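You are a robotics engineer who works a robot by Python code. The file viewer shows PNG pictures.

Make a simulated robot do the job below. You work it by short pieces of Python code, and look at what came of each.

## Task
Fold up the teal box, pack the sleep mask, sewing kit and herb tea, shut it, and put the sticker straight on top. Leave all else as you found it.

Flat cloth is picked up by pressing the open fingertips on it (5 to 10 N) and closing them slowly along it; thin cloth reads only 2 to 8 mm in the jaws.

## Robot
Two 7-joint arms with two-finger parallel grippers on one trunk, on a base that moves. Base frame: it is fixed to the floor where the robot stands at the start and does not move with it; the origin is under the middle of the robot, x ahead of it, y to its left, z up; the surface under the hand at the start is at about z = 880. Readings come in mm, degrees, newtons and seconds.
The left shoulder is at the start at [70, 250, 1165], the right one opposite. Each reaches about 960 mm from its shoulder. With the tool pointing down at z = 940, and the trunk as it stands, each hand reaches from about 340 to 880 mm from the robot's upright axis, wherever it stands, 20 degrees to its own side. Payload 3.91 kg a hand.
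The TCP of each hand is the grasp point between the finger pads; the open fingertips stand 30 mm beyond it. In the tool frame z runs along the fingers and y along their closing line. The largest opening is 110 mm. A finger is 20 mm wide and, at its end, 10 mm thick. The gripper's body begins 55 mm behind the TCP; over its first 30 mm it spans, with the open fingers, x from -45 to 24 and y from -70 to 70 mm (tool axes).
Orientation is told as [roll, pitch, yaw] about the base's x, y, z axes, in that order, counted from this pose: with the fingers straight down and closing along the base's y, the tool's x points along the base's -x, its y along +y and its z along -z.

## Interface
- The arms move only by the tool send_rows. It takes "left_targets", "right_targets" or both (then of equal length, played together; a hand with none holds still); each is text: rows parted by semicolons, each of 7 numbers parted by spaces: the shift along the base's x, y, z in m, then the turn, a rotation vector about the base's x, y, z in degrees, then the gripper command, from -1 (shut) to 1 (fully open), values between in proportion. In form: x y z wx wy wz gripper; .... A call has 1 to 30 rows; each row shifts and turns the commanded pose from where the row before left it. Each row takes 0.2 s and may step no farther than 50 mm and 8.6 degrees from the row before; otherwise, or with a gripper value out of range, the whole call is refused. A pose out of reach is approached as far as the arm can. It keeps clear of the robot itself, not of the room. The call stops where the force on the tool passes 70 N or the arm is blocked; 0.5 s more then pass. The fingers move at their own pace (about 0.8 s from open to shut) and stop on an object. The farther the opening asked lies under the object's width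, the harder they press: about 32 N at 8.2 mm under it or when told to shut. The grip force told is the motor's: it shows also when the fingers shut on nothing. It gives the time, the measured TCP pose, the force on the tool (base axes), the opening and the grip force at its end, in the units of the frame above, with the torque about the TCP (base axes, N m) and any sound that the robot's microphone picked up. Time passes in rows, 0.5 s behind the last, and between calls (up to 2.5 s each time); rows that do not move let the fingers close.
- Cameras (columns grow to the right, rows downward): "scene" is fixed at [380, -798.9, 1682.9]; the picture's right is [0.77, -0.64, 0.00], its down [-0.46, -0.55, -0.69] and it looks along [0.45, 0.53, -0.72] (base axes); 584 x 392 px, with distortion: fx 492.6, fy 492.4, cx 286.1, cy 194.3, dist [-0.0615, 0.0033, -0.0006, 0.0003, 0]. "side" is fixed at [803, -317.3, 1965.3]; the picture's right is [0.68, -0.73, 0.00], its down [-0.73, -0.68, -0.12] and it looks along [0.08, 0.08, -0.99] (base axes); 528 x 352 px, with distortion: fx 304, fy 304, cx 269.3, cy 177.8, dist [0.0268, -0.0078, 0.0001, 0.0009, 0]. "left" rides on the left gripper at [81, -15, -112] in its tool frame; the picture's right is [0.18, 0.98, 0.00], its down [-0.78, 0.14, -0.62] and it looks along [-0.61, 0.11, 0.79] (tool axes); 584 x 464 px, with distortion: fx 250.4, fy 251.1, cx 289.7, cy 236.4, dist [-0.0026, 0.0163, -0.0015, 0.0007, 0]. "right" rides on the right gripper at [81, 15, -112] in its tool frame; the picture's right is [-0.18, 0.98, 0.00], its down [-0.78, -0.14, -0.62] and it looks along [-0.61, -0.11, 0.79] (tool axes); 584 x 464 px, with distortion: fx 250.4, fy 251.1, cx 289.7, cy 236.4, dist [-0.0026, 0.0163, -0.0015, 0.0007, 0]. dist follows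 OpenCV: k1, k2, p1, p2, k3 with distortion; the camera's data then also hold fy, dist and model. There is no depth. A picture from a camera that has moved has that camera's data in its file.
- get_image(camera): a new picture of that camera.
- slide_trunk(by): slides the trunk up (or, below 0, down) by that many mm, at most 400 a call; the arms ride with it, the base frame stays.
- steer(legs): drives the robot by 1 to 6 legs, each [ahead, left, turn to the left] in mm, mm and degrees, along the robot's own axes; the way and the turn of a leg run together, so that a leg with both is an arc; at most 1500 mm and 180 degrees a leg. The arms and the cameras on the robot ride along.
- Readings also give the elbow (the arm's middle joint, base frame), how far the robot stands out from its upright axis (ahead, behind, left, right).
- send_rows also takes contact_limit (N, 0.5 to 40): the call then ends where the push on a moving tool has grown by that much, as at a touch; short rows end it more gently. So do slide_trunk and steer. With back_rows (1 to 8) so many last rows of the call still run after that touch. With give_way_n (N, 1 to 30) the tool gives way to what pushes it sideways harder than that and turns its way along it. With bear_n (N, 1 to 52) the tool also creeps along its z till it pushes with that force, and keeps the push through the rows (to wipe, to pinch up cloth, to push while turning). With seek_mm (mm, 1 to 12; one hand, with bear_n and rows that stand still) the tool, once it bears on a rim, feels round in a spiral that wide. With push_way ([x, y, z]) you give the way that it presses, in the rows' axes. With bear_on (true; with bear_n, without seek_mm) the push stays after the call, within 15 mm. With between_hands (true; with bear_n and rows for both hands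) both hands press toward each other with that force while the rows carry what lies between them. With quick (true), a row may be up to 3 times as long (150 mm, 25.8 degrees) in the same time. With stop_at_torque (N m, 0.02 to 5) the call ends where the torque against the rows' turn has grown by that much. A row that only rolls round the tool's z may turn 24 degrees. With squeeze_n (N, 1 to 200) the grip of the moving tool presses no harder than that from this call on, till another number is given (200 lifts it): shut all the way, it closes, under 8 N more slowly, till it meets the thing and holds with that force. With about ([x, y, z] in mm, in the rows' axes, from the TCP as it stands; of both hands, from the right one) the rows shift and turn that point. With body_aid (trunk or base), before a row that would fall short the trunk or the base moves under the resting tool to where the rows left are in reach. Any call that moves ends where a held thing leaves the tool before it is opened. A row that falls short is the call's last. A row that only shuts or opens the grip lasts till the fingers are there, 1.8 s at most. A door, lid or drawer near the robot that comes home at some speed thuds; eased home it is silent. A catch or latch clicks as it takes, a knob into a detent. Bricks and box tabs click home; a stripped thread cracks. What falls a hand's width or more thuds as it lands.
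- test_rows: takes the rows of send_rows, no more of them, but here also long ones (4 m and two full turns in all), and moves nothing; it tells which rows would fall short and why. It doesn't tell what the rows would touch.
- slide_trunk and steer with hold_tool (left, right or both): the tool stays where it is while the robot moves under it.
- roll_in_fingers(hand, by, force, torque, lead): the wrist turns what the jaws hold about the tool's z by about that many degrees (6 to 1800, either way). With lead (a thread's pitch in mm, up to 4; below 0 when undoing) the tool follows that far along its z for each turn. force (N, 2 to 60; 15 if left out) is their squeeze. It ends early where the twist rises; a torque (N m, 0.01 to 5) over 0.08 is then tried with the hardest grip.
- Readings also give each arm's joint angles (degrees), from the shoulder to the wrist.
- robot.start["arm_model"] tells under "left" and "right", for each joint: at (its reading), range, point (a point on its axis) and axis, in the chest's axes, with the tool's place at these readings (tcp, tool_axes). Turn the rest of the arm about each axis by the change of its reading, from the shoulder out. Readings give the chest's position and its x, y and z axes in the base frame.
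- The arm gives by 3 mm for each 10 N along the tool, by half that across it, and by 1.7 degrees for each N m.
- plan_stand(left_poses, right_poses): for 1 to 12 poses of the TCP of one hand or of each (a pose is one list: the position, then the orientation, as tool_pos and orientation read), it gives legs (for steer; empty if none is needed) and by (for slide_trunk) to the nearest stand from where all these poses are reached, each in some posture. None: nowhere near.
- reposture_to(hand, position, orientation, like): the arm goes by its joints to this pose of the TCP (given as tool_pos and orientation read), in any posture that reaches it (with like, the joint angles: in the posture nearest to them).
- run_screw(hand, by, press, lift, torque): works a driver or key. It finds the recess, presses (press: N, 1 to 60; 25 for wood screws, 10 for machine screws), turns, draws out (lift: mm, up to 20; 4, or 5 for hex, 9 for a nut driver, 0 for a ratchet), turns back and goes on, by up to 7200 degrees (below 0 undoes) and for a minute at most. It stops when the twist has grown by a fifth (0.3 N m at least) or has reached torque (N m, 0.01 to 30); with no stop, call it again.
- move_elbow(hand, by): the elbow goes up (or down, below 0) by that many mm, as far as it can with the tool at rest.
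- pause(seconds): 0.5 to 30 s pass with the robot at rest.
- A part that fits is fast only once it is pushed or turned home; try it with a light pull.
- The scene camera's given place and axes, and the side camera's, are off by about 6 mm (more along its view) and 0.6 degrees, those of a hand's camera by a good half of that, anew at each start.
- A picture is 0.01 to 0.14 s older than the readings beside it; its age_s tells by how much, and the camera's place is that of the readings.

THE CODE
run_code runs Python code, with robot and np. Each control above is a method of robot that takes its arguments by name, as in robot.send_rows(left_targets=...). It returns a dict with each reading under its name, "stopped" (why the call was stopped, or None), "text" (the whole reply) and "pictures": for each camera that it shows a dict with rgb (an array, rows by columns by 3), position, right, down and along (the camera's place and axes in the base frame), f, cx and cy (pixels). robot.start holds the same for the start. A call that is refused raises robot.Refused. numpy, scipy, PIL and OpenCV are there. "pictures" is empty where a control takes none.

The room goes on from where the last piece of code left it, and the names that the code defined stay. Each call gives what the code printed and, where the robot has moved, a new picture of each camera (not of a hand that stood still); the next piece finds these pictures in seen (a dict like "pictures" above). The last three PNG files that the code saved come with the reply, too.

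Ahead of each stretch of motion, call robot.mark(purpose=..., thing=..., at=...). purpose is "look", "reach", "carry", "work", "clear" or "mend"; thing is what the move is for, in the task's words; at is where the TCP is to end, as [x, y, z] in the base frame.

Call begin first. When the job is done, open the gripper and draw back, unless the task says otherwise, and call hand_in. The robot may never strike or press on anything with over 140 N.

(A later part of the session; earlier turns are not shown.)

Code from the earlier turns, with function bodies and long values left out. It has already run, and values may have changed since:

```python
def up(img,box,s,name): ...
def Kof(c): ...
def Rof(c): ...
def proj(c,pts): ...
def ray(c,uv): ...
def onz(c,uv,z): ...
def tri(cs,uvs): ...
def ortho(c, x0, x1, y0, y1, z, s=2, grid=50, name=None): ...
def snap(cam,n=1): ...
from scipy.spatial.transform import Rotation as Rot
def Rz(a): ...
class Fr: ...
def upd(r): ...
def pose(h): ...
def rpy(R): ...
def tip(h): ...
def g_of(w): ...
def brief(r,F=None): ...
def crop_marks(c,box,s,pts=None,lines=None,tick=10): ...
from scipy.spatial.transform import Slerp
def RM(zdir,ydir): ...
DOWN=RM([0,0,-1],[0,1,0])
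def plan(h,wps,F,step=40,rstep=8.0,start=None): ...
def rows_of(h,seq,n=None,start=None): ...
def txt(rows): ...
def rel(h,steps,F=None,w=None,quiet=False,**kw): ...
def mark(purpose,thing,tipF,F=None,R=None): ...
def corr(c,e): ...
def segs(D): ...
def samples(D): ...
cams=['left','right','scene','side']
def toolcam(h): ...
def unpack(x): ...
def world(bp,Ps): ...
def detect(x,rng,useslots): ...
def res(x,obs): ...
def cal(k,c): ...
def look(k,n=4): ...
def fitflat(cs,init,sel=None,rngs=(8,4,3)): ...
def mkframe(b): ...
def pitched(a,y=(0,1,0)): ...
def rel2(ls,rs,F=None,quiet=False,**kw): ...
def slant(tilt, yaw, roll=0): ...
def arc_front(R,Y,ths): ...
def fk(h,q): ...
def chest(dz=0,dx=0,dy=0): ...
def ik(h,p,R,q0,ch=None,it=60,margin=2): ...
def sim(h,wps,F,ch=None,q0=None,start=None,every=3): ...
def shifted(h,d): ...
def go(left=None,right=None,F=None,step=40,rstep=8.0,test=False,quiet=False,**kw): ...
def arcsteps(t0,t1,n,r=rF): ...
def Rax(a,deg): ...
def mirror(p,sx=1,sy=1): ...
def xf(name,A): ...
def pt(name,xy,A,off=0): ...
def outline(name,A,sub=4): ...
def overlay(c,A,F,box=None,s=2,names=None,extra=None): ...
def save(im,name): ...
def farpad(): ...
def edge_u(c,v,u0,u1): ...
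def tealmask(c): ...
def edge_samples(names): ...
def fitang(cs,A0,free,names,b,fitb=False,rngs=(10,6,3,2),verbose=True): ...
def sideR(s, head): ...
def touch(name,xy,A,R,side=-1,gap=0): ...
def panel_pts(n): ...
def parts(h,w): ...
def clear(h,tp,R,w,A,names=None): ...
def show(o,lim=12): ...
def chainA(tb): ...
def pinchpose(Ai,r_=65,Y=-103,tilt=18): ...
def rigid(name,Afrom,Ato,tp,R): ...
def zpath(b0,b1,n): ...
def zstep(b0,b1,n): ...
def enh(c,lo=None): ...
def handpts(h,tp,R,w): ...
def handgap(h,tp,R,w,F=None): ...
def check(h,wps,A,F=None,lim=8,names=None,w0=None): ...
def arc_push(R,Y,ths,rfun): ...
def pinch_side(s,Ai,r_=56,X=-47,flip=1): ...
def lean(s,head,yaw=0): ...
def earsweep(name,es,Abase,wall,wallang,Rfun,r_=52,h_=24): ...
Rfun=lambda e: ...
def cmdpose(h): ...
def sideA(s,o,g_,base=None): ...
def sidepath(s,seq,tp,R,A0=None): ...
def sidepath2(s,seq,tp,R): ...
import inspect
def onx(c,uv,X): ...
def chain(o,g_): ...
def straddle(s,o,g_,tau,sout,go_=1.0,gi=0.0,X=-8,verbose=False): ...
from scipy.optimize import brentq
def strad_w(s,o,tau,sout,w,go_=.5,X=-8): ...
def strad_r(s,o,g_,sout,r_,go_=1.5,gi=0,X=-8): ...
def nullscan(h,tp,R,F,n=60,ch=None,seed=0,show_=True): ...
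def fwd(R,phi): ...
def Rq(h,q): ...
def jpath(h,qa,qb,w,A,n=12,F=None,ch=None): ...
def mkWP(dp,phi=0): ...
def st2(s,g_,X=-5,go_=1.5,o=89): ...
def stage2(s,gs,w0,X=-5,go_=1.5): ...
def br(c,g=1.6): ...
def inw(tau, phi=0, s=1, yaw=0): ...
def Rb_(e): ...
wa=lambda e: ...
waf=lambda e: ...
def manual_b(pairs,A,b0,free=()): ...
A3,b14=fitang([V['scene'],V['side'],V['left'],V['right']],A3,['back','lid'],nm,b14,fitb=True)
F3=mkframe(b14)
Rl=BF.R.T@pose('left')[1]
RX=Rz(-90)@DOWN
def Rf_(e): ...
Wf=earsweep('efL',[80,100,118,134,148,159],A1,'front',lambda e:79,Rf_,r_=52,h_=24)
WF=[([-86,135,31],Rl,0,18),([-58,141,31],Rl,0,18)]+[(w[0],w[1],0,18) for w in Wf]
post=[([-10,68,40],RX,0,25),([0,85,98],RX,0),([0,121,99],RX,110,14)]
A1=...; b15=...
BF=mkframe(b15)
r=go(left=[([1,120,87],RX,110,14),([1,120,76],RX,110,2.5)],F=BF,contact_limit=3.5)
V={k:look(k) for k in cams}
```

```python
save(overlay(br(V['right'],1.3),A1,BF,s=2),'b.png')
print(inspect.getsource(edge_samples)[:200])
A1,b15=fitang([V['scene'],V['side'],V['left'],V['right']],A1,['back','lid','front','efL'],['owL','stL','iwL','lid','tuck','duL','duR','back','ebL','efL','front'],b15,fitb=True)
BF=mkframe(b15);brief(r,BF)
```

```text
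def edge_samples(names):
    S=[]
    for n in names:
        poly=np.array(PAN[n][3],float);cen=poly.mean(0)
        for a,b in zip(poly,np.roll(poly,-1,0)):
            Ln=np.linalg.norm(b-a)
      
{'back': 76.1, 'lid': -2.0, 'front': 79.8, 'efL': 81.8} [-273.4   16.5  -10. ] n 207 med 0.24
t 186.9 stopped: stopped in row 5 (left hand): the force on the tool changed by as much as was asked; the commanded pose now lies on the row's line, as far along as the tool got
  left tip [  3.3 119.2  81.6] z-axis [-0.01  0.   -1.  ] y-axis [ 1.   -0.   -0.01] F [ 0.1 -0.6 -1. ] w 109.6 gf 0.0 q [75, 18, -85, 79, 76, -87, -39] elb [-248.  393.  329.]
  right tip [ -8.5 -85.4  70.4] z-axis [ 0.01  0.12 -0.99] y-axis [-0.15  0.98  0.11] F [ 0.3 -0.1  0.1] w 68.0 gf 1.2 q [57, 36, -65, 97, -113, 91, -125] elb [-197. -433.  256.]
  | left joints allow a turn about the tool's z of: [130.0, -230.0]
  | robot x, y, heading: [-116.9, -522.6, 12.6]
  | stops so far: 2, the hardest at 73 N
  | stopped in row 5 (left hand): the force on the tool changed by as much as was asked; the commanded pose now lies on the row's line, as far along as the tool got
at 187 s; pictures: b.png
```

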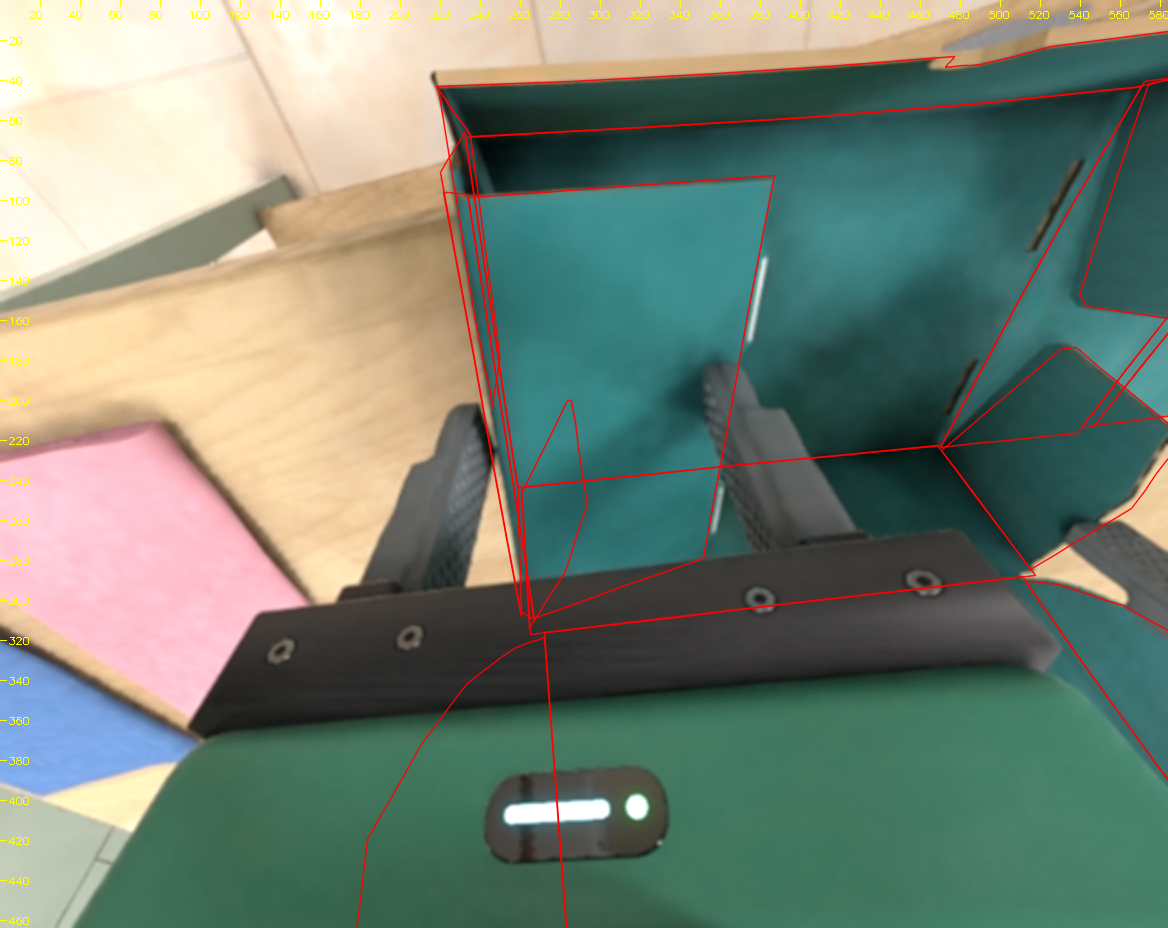

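```python
WL=[([3,119.5,79],RX,110),([3,119.5,78],RX,110),([2.5,119,77],RX,104),([2,118.5,76.2],RX,98),([1.5,118,75.4],RX,92),([1,117.5,74.7],RX,87),([.5,117,74.2],RX,83),([.5,117,74.2],RX,83)]
t_,R_,_=strad_w(-1,89,9,69,68,go_=1.0,X=-4);print(t_)
Rr=BF.R.T@pose('right')[1];sl=Slerp([0,1],Rot.from_matrix([Rr,R_]));t0_=BF.l(tip('right'))
WR=[(t0_,Rr,None),(t0_+[0,0,2],Rr,None)]+[(t0_+[0,0,2]+(t_-t0_-[0,0,2])*u_,sl(u_).as_matrix(),None) for u_ in(.25,.5,.75,1)]
mark('work','teal box left ears (hold walls upright)',WL[-1][0],BF,RX)
r=go(left=WL,right=WR,F=BF)
V={k:look(k) for k in cams}
A1.update(front=88,back=88,efL=86,ebL=86,ebR=90);A1=sideA(-1,89,100,A1)
A1,b16=fitang([V['scene'],V['side'],V['left'],V['right']],A1,['back','lid','front'],['owL','stL','iwL','lid','tuck','duL','duR','back','front'],b15,fitb=True)
BF=mkframe(b16)
save(overlay(br(V['left'],1.6),A1,BF,s=2),'a.png')
save(overlay(br(V['right'],1.3),A1,BF,s=2),'b.png')
```

```text
[ -4.         -86.87246978  75.46899486]
t 188.9 stopped: None
  left tip [  0.3 118.1  77.6] z-axis [ 0. -0. -1.] y-axis [ 1. -0.  0.] F [0.3 1.2 7.8] w 83.0 gf 0.0 q [74, 18, -85, 79, 75, -86, -39] elb [-250.  394.  326.]
  right tip [ -4.1 -87.5  75.9] z-axis [ 0.    0.16 -0.99] y-axis [-0.    0.99  0.16] F [-0.2 -1.2 -0.4] w 67.6 gf 0.6 q [56, 36, -63, 96, -112, 90, -118] elb [-200. -435.  252.]
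  | left joints allow a turn about the tool's z of: [130.0, -230.0]
  | right joints allow a turn about the tool's z of: [310.0, -50.0]
  | robot x, y, heading: [-116.9, -522.6, 12.6]
  | stops so far: 2, the hardest at 73 N
{'back': 85.8, 'lid': -6.6, 'front': 86.9} [-273.6   16.8  -10.1] n 157 med 0.24
at 189 s; pictures: scene, right, left, side, a.png, b.png
```

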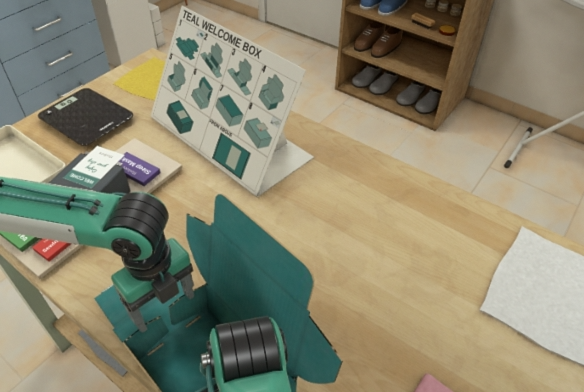

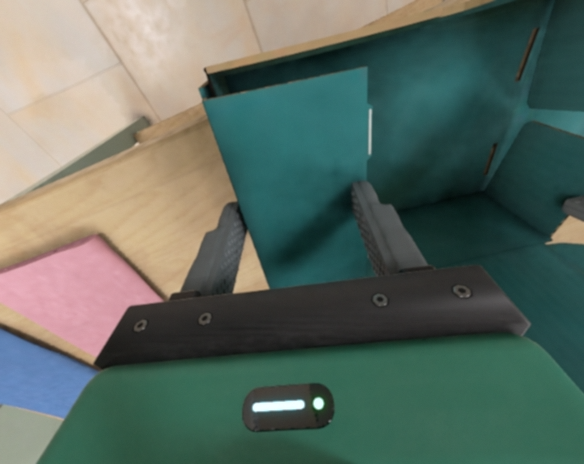

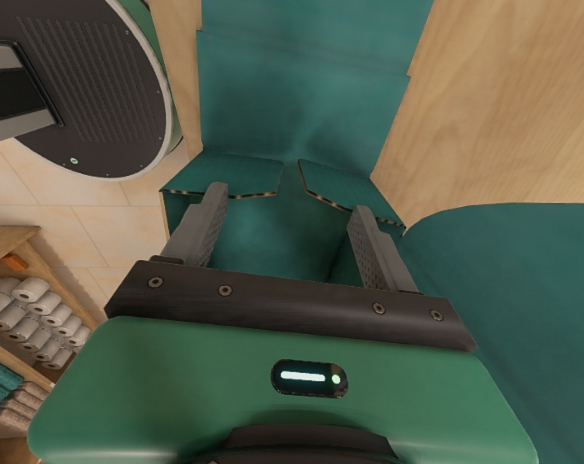

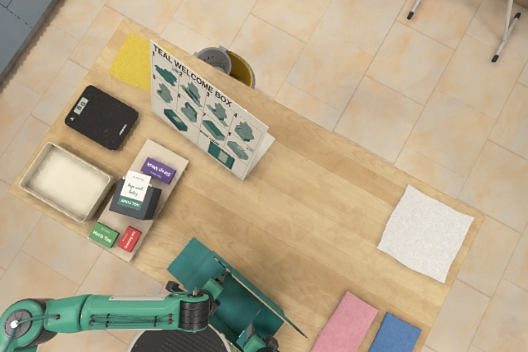

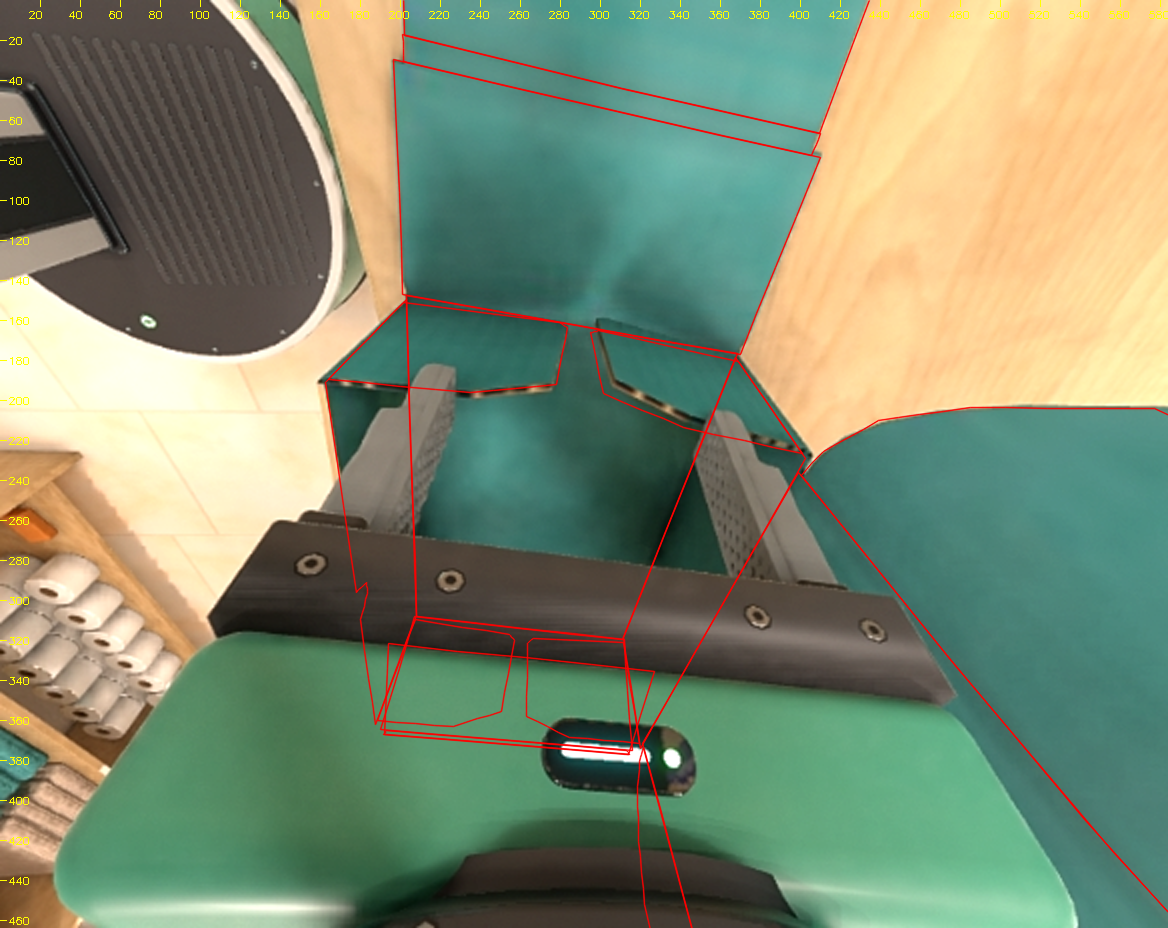

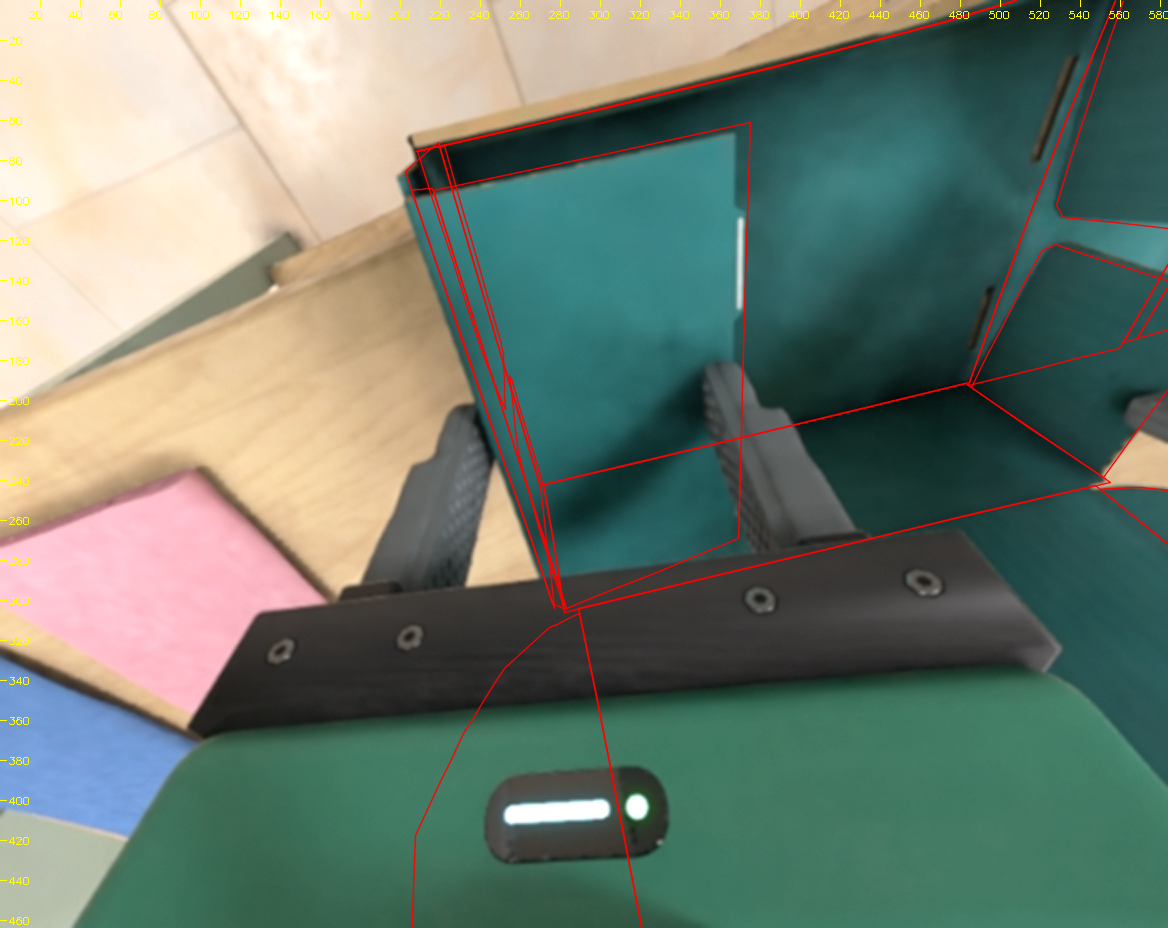

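```python
def st3(s,g_,tau,r_,go_=1.2,X=-4,o=89):
    def f(so):
        P0,P1,P2,do,no,di,ni=chain(o,g_);yt=np.array([np.cos(np.radians(tau)),np.sin(np.radians(tau))])
        a=P0+so*do+no*(1.25+go_);w=((P2+ni*.75)-a)@ni/(yt@ni);return (a+w*yt-P2)@di-r_
    so=brentq(f,5,110);t_,R_,w_=straddle(s,o,g_,tau,so,go_=go_,gi=-.5,X=X);return t_,R_,w_,so
def stage3(s,gs,w0,taus,rs,go_=1.2,X=-4,delay=False):
    out=[];wl=w0
    for g_ in gs:
        tau=np.interp(g_,*taus);t_,R_,w_,so=st3(s,g_,tau,np.interp(g_,*rs),go_,X)
        wp=wl
        if wl-w_>=3.2: wl=w_
        t_,R_,_=strad_w(s,89,tau,so,wl,go_,X);out.append((t_,R_,wp if delay else wl,30))
    return out
W3=stage3(-1,[105,111,117,122,127,132,137,141,145,149,153],67.6,([100,130,158],[9,6,0]),([100,120,160],[60,59,55]))
for w in W3: print(w[0].round(1),round(w[2],1))
mark('work','teal box right inner wall',W3[-1][0],BF,W3[-1][1])
r=go(left=[([-1,117.5,73.6],RX,78.5)],right=W3,F=BF,contact_limit=10)
V={k:look(k) for k in cams}
A1=sideA(-1,89,153,A1);A1.update(front=88,back=88)
save(overlay(br(V['right'],1.3),A1,BF,s=2),'b.png')
```

```text
[ -4.  -87.1  66. ] 67.6
[ -4.  -88.6  60.2] 64.2
[ -4.  -88.5  55. ] 64.2
[ -4.  -91.   50.6] 58.9
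[ -4.  -90.9  46.9] 58.9
[ -4.  -94.2  43.3] 52.2
[ -4.  -96.   40.4] 48.4
[ -4.  -95.9  38.3] 48.4
[ -4.  -99.1  36.2] 41.9
[  -4.  -100.8   34.5] 38.4
[  -4.  -102.5   32.9] 34.9
t 192.1 stopped: None
  left tip [ -1.3 117.7  77.1] z-axis [ 0.  0. -1.] y-axis [ 1. -0.  0.] F [1.7 0.3 6.5] w 78.4 gf 0.0 q [74, 18, -86, 79, 75, -87, -38] elb [-250.  396.  326.]
  right tip [  -5.1 -100.    32.4] z-axis [-0.    0.02 -1.  ] y-axis [-0.    1.    0.02] F [-1.   2.3  1.7] w 35.1 gf 0.6 q [56, 34, -68, 93, -117, 92, -118] elb [-196. -427.  248.]
  | left joints allow a turn about the tool's z of: [130.0, -230.0]
  | right joints allow a turn about the tool's z of: [310.0, -50.0]
  | robot x, y, heading: [-116.9, -522.6, 12.6]
  | stops so far: 2, the hardest at 73 N
at 192 s; pictures: scene, right, left, side, b.png
```

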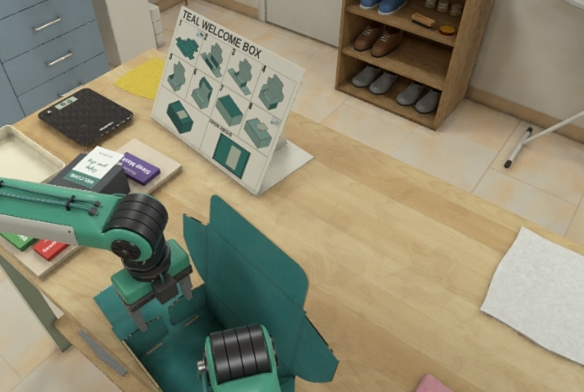

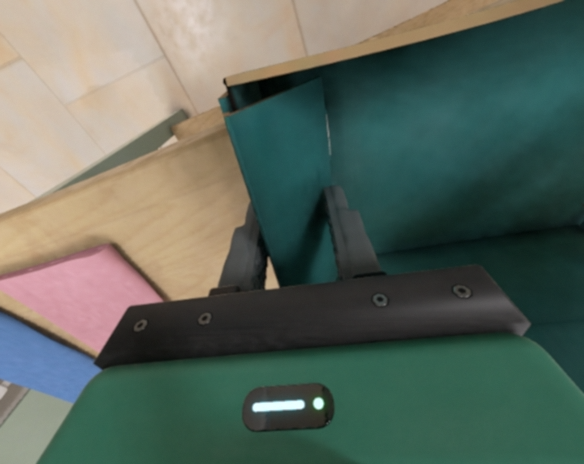

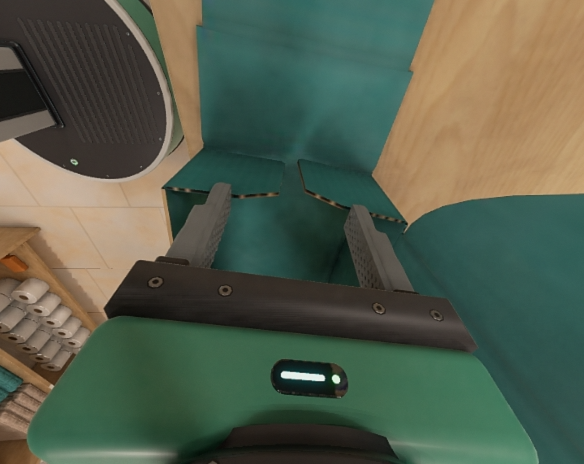

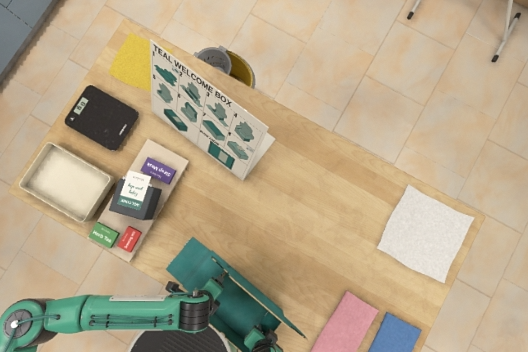

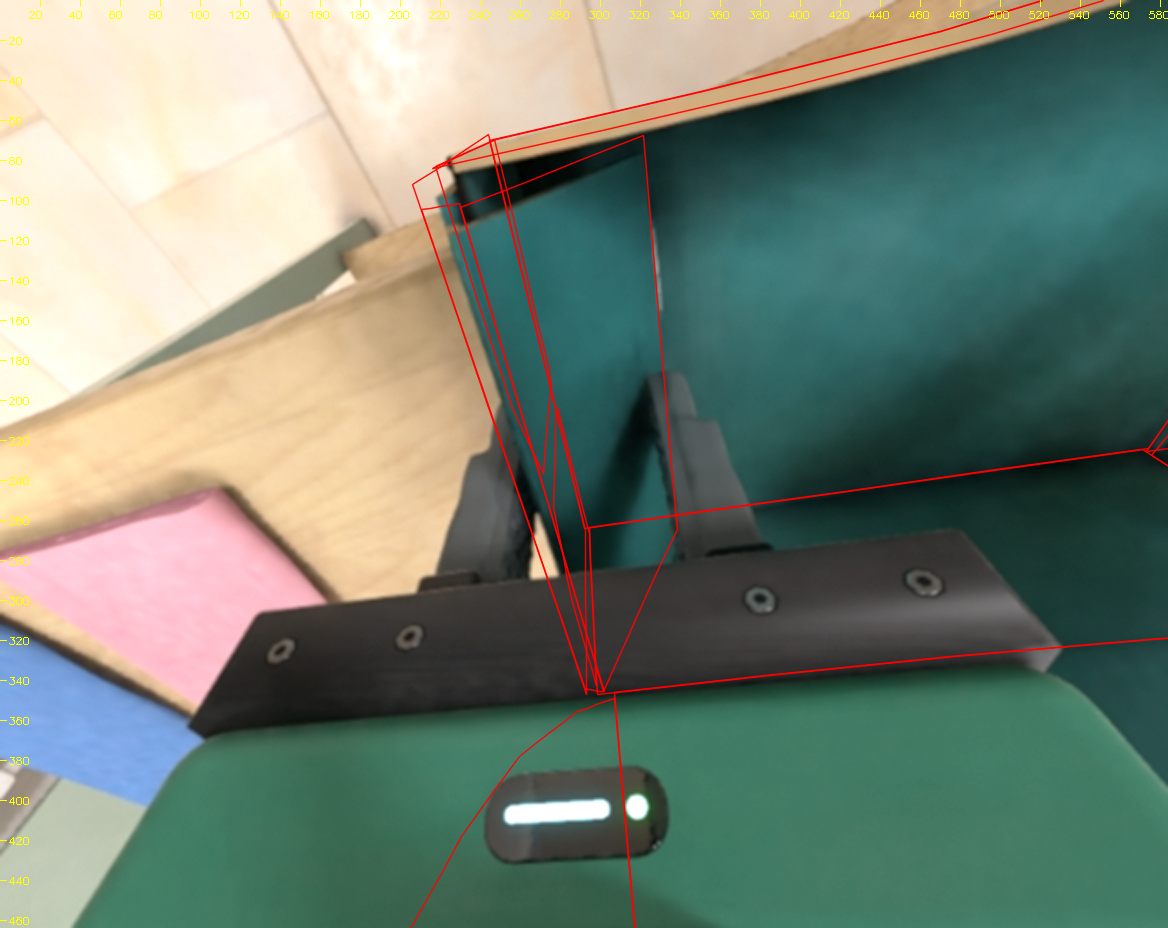

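```python
W4=[([-4,-121+w_/2,z_],DOWN,w_,30) for w_,z_ in[(31,31),(27,30),(23,29),(19,28.3),(15,27.8),(11,27.5)]]+[([-4,-115.5,27.2],DOWN,0,30)]*3
mark('work','teal box right inner wall',W4[-1][0],BF,DOWN)
r=go(right=W4,F=BF,contact_limit=15)
V={k:look(k) for k in cams}
A1=sideA(-1,90,180,A1)
save(overlay(br(V['right'],1.5),A1,BF,s=2),'b.png')
```

```text
t 194.4 stopped: None
  left tip [ -1.9 117.6  77. ] z-axis [ 0.  0. -1.] y-axis [ 1. -0.  0.] F [-0.5  1.2  8.4] w 78.5 gf 0.2 q [74, 18, -86, 79, 75, -87, -38] elb [-250.  396.  326.]
  right tip [  -4.7 -117.3   27.8] z-axis [-0. -0. -1.] y-axis [-0.  1. -0.] F [0.2 1.3 4. ] w 8.4 gf 30.1 q [56, 36, -68, 93, -117, 92, -119] elb [-202. -433.  251.]
  | right joints allow a turn about the tool's z of: [310.0, -50.0]
  | robot x, y, heading: [-116.9, -522.7, 12.6]
  | stops so far: 2, the hardest at 73 N
at 195 s; pictures: scene, right, side, b.png
```

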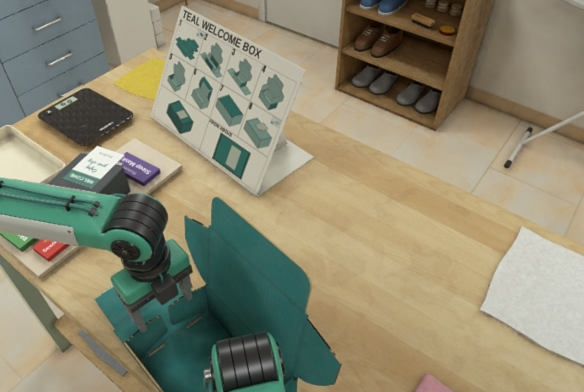

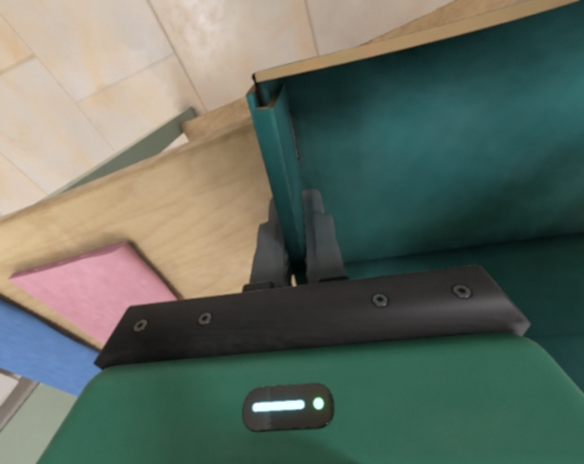

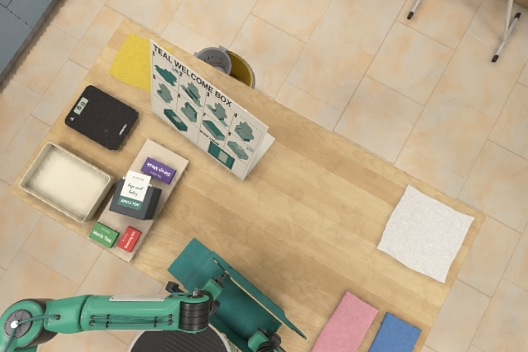

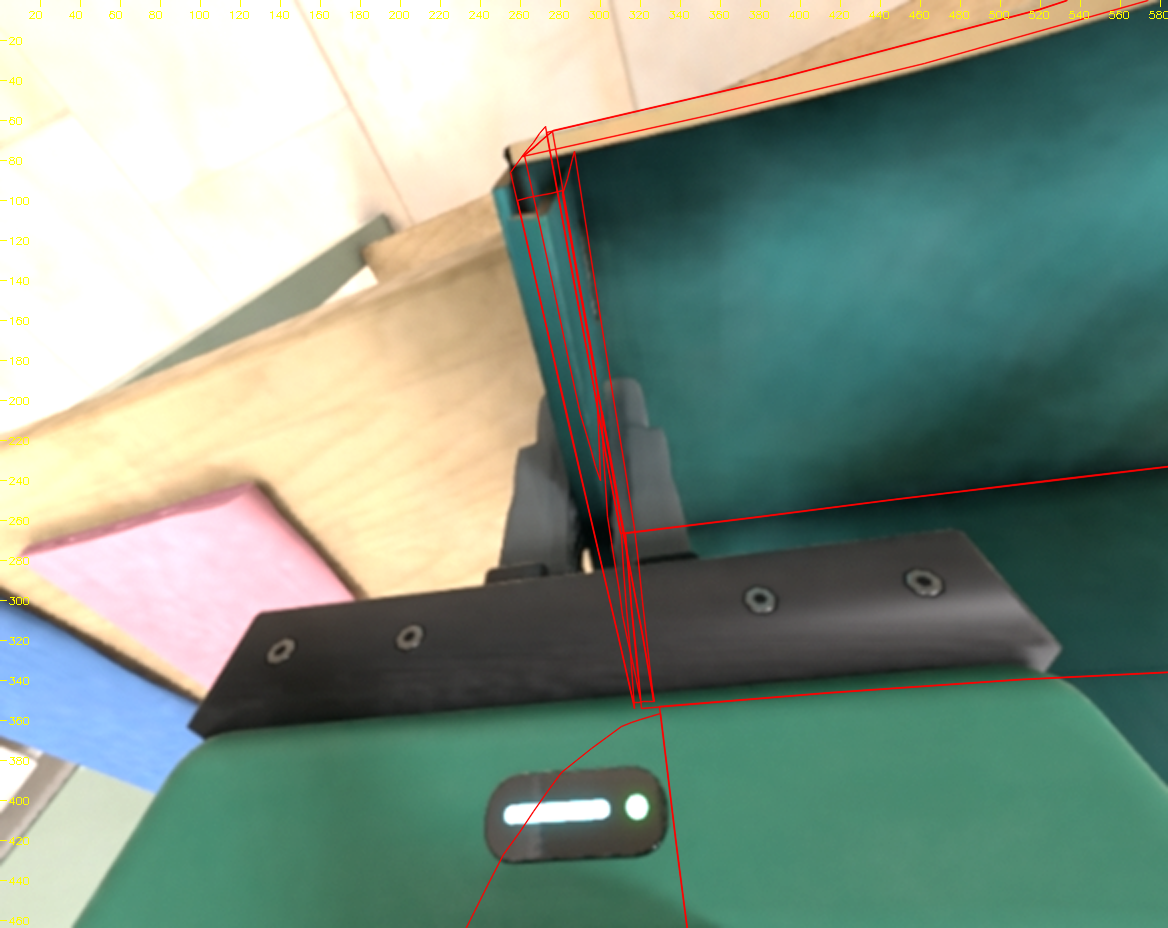

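```python
V['right']=look('right',10)
save(crop_marks(br(V['right'],2.5),(235,60,335,210),7),'a.png')
Ax,b17=fitang([V['scene'],V['side'],V['left'],V['right']],A1,['back','lid','front'],['owL','stL','iwL','lid','tuck','duL','duR','back','front'],b16,fitb=True)
cr=mkframe(b17).cam(V['right']);print(cr['position'].round(1),mkframe(b17).l(tip('right')).round(1))
print(r['text'])
```

```text
{'back': 84.7, 'lid': -2.7, 'front': 89.4} [-273.2   14.4   -9.6] n 194 med 0.2
[ -87.9 -101.9  162.2] [  -6.5 -115.    27.8]
t: 194.4
left_tool_pos: [500.0, -344.4, 987.0]
left_orientation: [0.1, 0.1, -87.5]
left_wrist_force: [-0.6, 1.2, 8.4]
left_mean force: [0.11, 0.04, 8.2]
left_moment: [-0.01, 0.13, -0.07]
left_width: 78.5
left_grip_force: 0.2
left_joint angles: [74.3, 17.9, -85.6, 79.4, 75.0, -86.6, -38.4]
left_elbow: [239.6, -77.5, 1205.7]
right_tool_pos: [508.2, -579.1, 937.8]
right_orientation: [-0.1, 0.2, 2.7]
right_wrist_force: [0.1, 1.3, 4.0]
right_mean force: [-0.22, 1.93, 1.28]
right_moment: [-0.02, 0.05, 0.21]
right_width: 8.4
right_grip_force: 30.1
right_joint angles: [56.2, 35.9, -68.3, 93.2, -116.8, 91.7, -118.9]
right_elbow: [325.1, -903.2, 1131.0]
right joints allow a turn about the tool's z of: [310.0, -50.0]
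trunk travel left (down, up): [-744.0, 196.0]
robot x, y, heading: [-116.9, -522.7, 12.6]
stands out: [701.0, 290.0, 427.0, 553.0]
chest position: [-113.1, -518.4, 1308.0]
chest axes: [[0.9772, 0.2124, -0.0036], [-0.2124, 0.9772, 0.0003], [0.0036, 0.0005, 1.0]]
stops so far: 2, the hardest at 73 N
at 195 s; pictures: a.png
```

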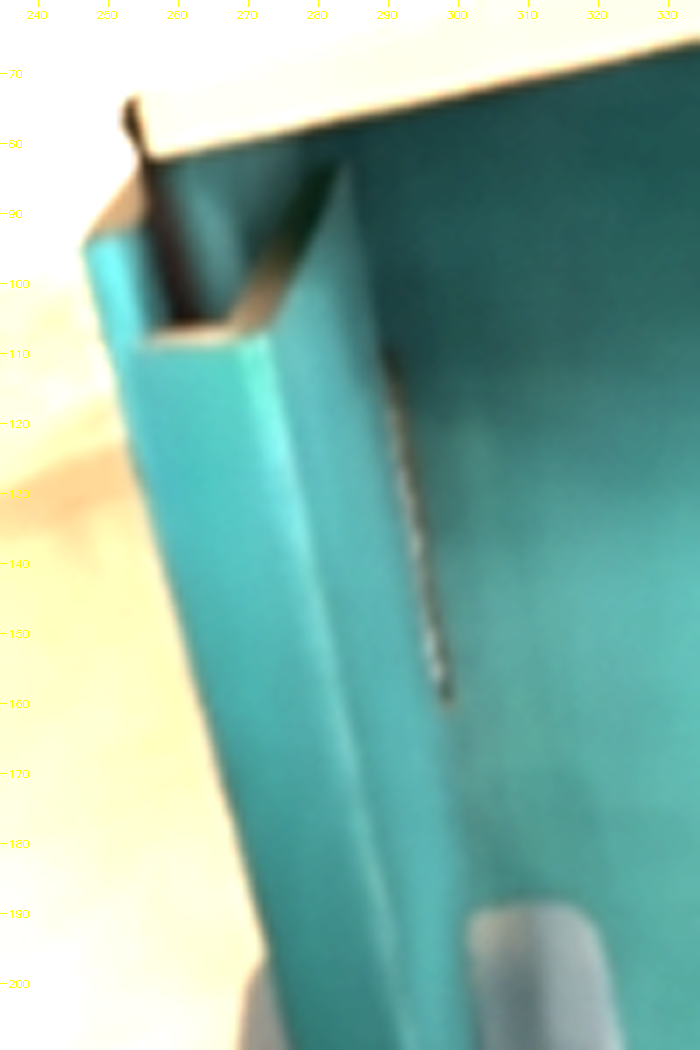

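```python
BF=mkframe(b17);A1.update(back=85,front=89,lid=-3)
mark('work','teal box right inner wall',[-6.5,-115,20],BF,DOWN)
r=rel('right',[(0,0,0),(0,0,0),(0,0,-2),(0,0,-2),(0,0,-2),(0,0,-2),(0,0,0)],BF,w=0,squeeze_n=5)
V['right']=look('right',10)
save(crop_marks(br(V['right'],2.5),(225,60,335,210),7),'a.png')
```

```text
t 196.1 stopped: None
  left tip [ -1.7 119.8  77. ] z-axis [ 0.  0. -1.] y-axis [ 1.   -0.01  0.  ] F [1.1 1.2 8.1] w 78.5 gf 0.2 q [74, 18, -86, 79, 75, -87, -38] elb [-247.  400.  326.]
  right tip [  -5.7 -115.2   23.4] z-axis [-0. -0. -1.] y-axis [ 0.01  1.   -0.  ] F [-0.4  1.1  6.3] w 9.0 gf 6.6 q [56, 36, -68, 92, -117, 91, -119] elb [-206. -427.  249.]
  | right joints allow a turn about the tool's z of: [310.0, -50.0]
  | robot x, y, heading: [-116.9, -522.7, 12.6]
  | stops so far: 2, the hardest at 73 N
at 196 s; pictures: scene, right, side, a.png
```

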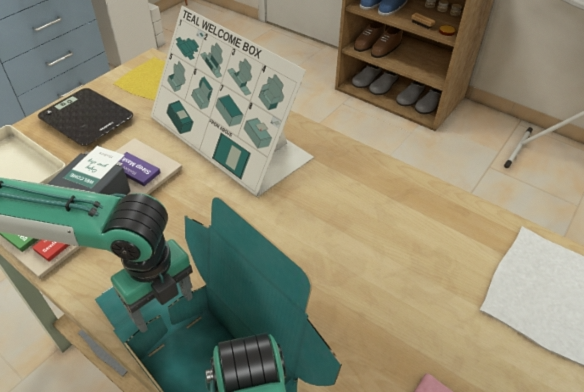

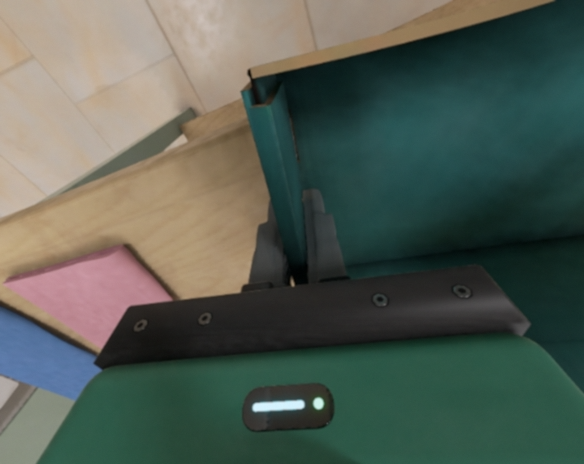

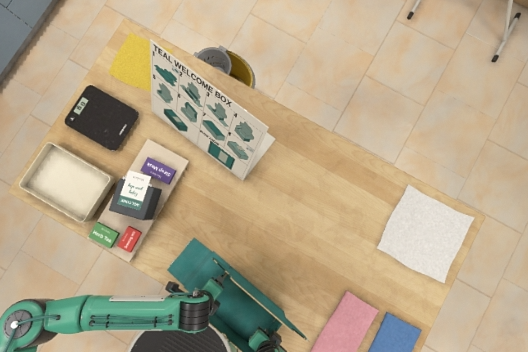

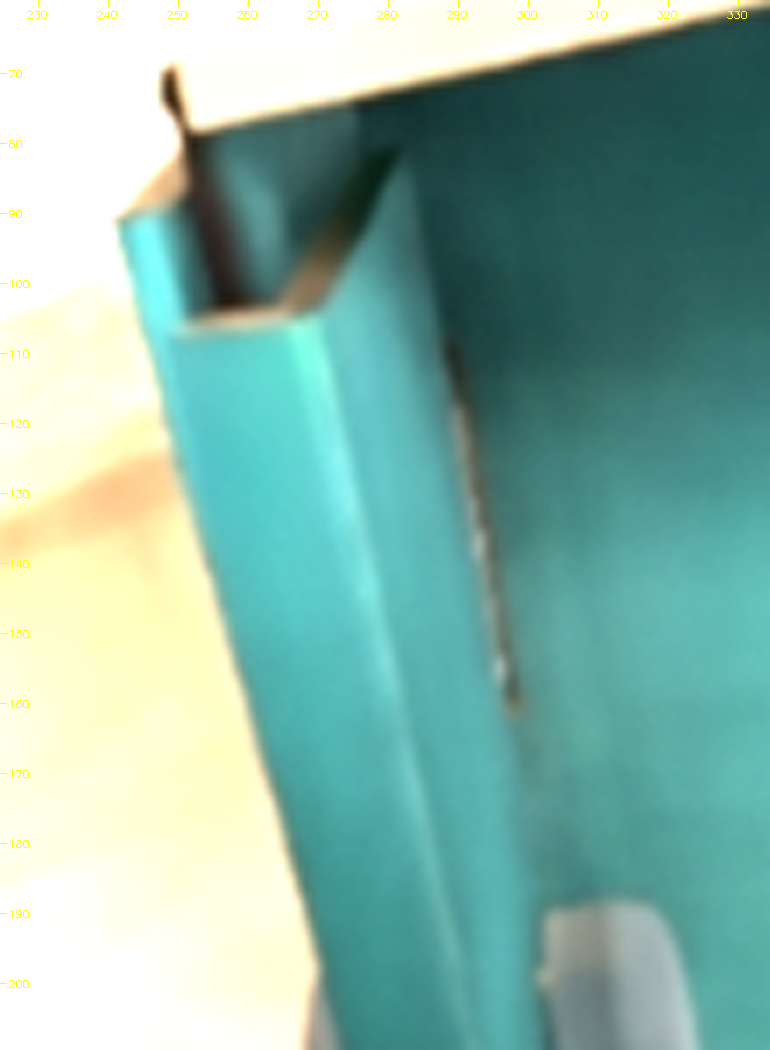

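```python
Y0=BF.l(tip('right'))[1]
P27=pitched(27)
tp_=np.array([32,Y0,24.])
print(show(clear('right',tp_-[0,0,7],P27,9,A1),15))
W5=[([-5.7,Y0,24],DOWN,13),([6,Y0,24.5],pitched(9),13),([19,Y0,25],pitched(18),13),(tp_,P27,13)]
mark('work','teal box right inner wall (press its top)',tp_-[0,0,8],BF,P27)
r=go(right=W5,left=[([-1.7,119.8,71.5],RX,None)],F=BF,rstep=5,contact_limit=12)
V={k:look(k) for k in cams}
save(overlay(br(V['right'],1.5),A1,BF,s=2),'b.png')
```

```text
body:1(owR) cam:14(owR) f+:0(iwR) f+up:0(iwR) f-:3(owR) f-up:3(stR) zmin body 76
t 198.1 stopped: None
  left tip [ -1.4 120.3  76.7] z-axis [ 0.01  0.   -1.  ] y-axis [1.   0.01 0.01] F [-0.3  0.5 11.7] w 79.0 gf 0.1 q [74, 18, -86, 79, 75, -86, -38] elb [-250.  400.  327.]
  right tip [  31.8 -115.1   23.9] z-axis [ 0.45  0.01 -0.89] y-axis [-0.    1.    0.01] F [-1.1  0.5  1.4] w 14.2 gf 3.4 q [52, 39, -72, 102, -144, 79, -110] elb [-225. -454.  242.]
  | left joints allow a turn about the tool's z of: [130.0, -230.0]
  | right joints allow a turn about the tool's z of: [300.0, -100.0]
  | robot x, y, heading: [-117.0, -522.6, 12.6]
  | stops so far: 2, the hardest at 73 N
at 198 s; pictures: scene, right, side, b.png
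```

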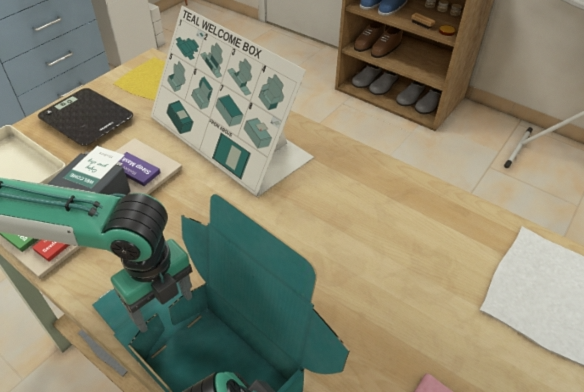

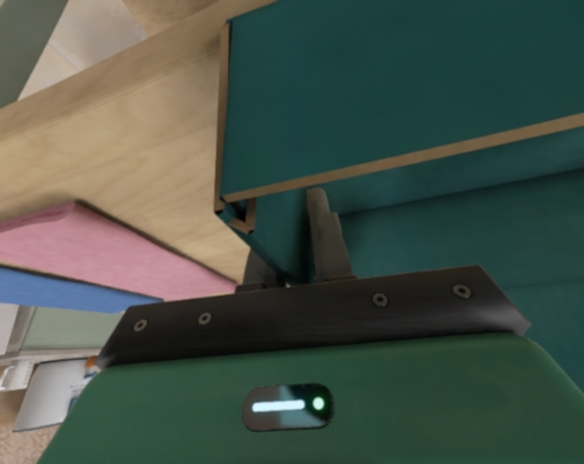

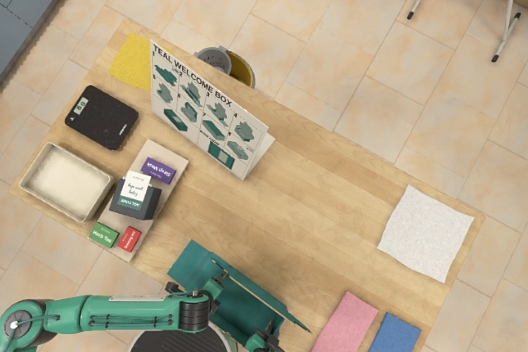

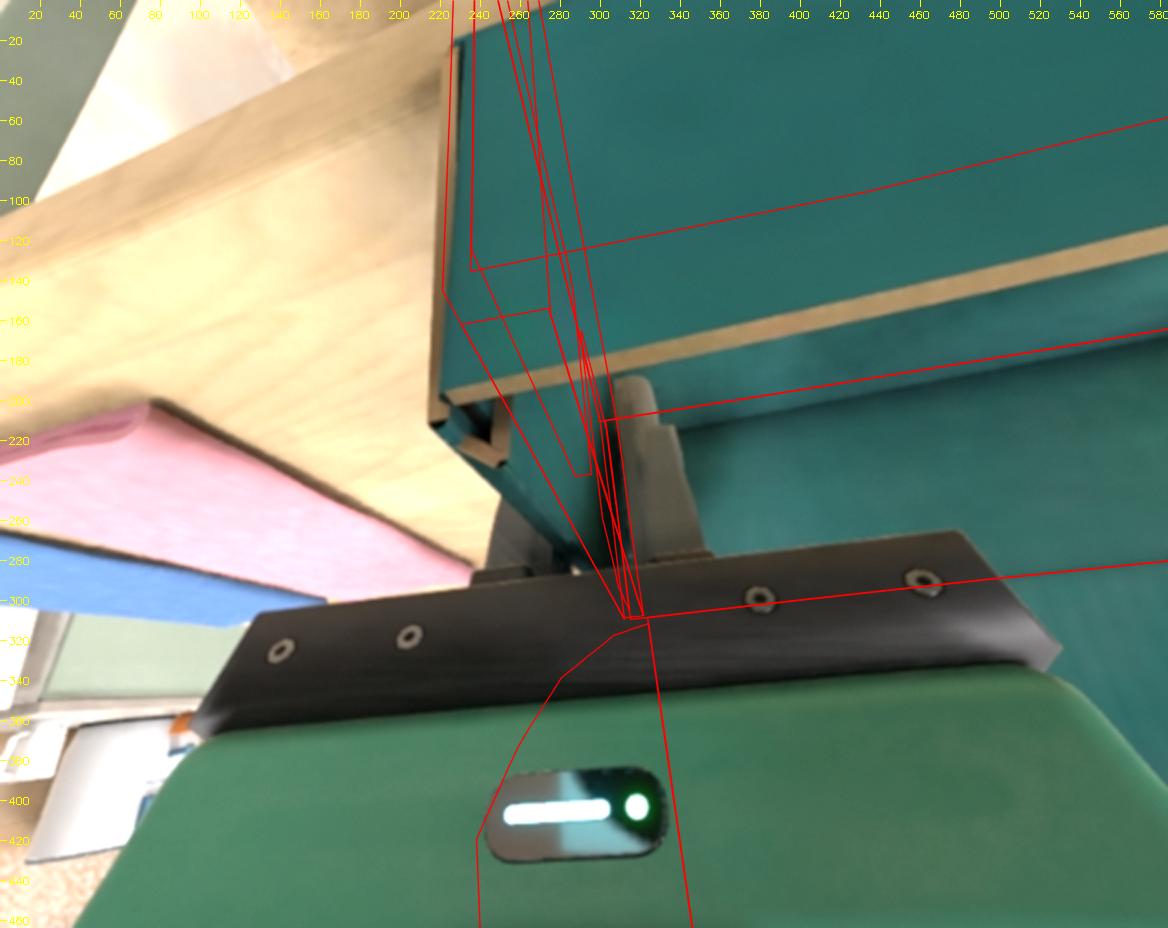

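```python
NM=['owL','stL','iwL','lid','tuck','duL','duR','back','front']
Ax,b18=fitang([V['scene'],V['side'],V['left'],V['right']],A1,['back','lid','front'],NM,b17+[9,0,4],fitb=True)
Ax,b18=fitang([V['scene'],V['side'],V['left'],V['right']],Ax,['back','lid','front'],NM,b18,fitb=True)
BF=mkframe(b18);brief(r,BF);A1=Ax
save(overlay(br(V['right'],1.5),A1,BF,s=2),'b.png')
save(overlay(br(V['left'],1.5),A1,BF,s=2),'a.png')
```

```text
{'back': 84.8, 'lid': -2.7, 'front': 86.2} [-264.    10.6   -5.4] n 198 med 0.22
{'back': 85.1, 'lid': -3.0, 'front': 85.3} [-263.8   10.3   -5.3] n 197 med 0.2
t 198.1 stopped: None
  left tip [ -2.1 123.3  76.7] z-axis [ 0.01 -0.   -1.  ] y-axis [ 1.   -0.07  0.01] F [-0.2  0.5 11.7] w 79.0 gf 0.1 q [74, 18, -86, 79, 75, -86, -38] elb [-230.  421.  327.]
  right tip [  13.5 -113.9   23.9] z-axis [ 0.45 -0.02 -0.89] y-axis [0.07 1.   0.01] F [-1.   0.5  1.4] w 14.2 gf 3.4 q [52, 39, -72, 102, -144, 79, -110] elb [-268. -433.  242.]
  | left joints allow a turn about the tool's z of: [130.0, -230.0]
  | right joints allow a turn about the tool's z of: [300.0, -100.0]
  | robot x, y, heading: [-117.0, -522.6, 12.6]
  | stops so far: 2, the hardest at 73 N
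at 198 s; pictures: b.png, a.png
```

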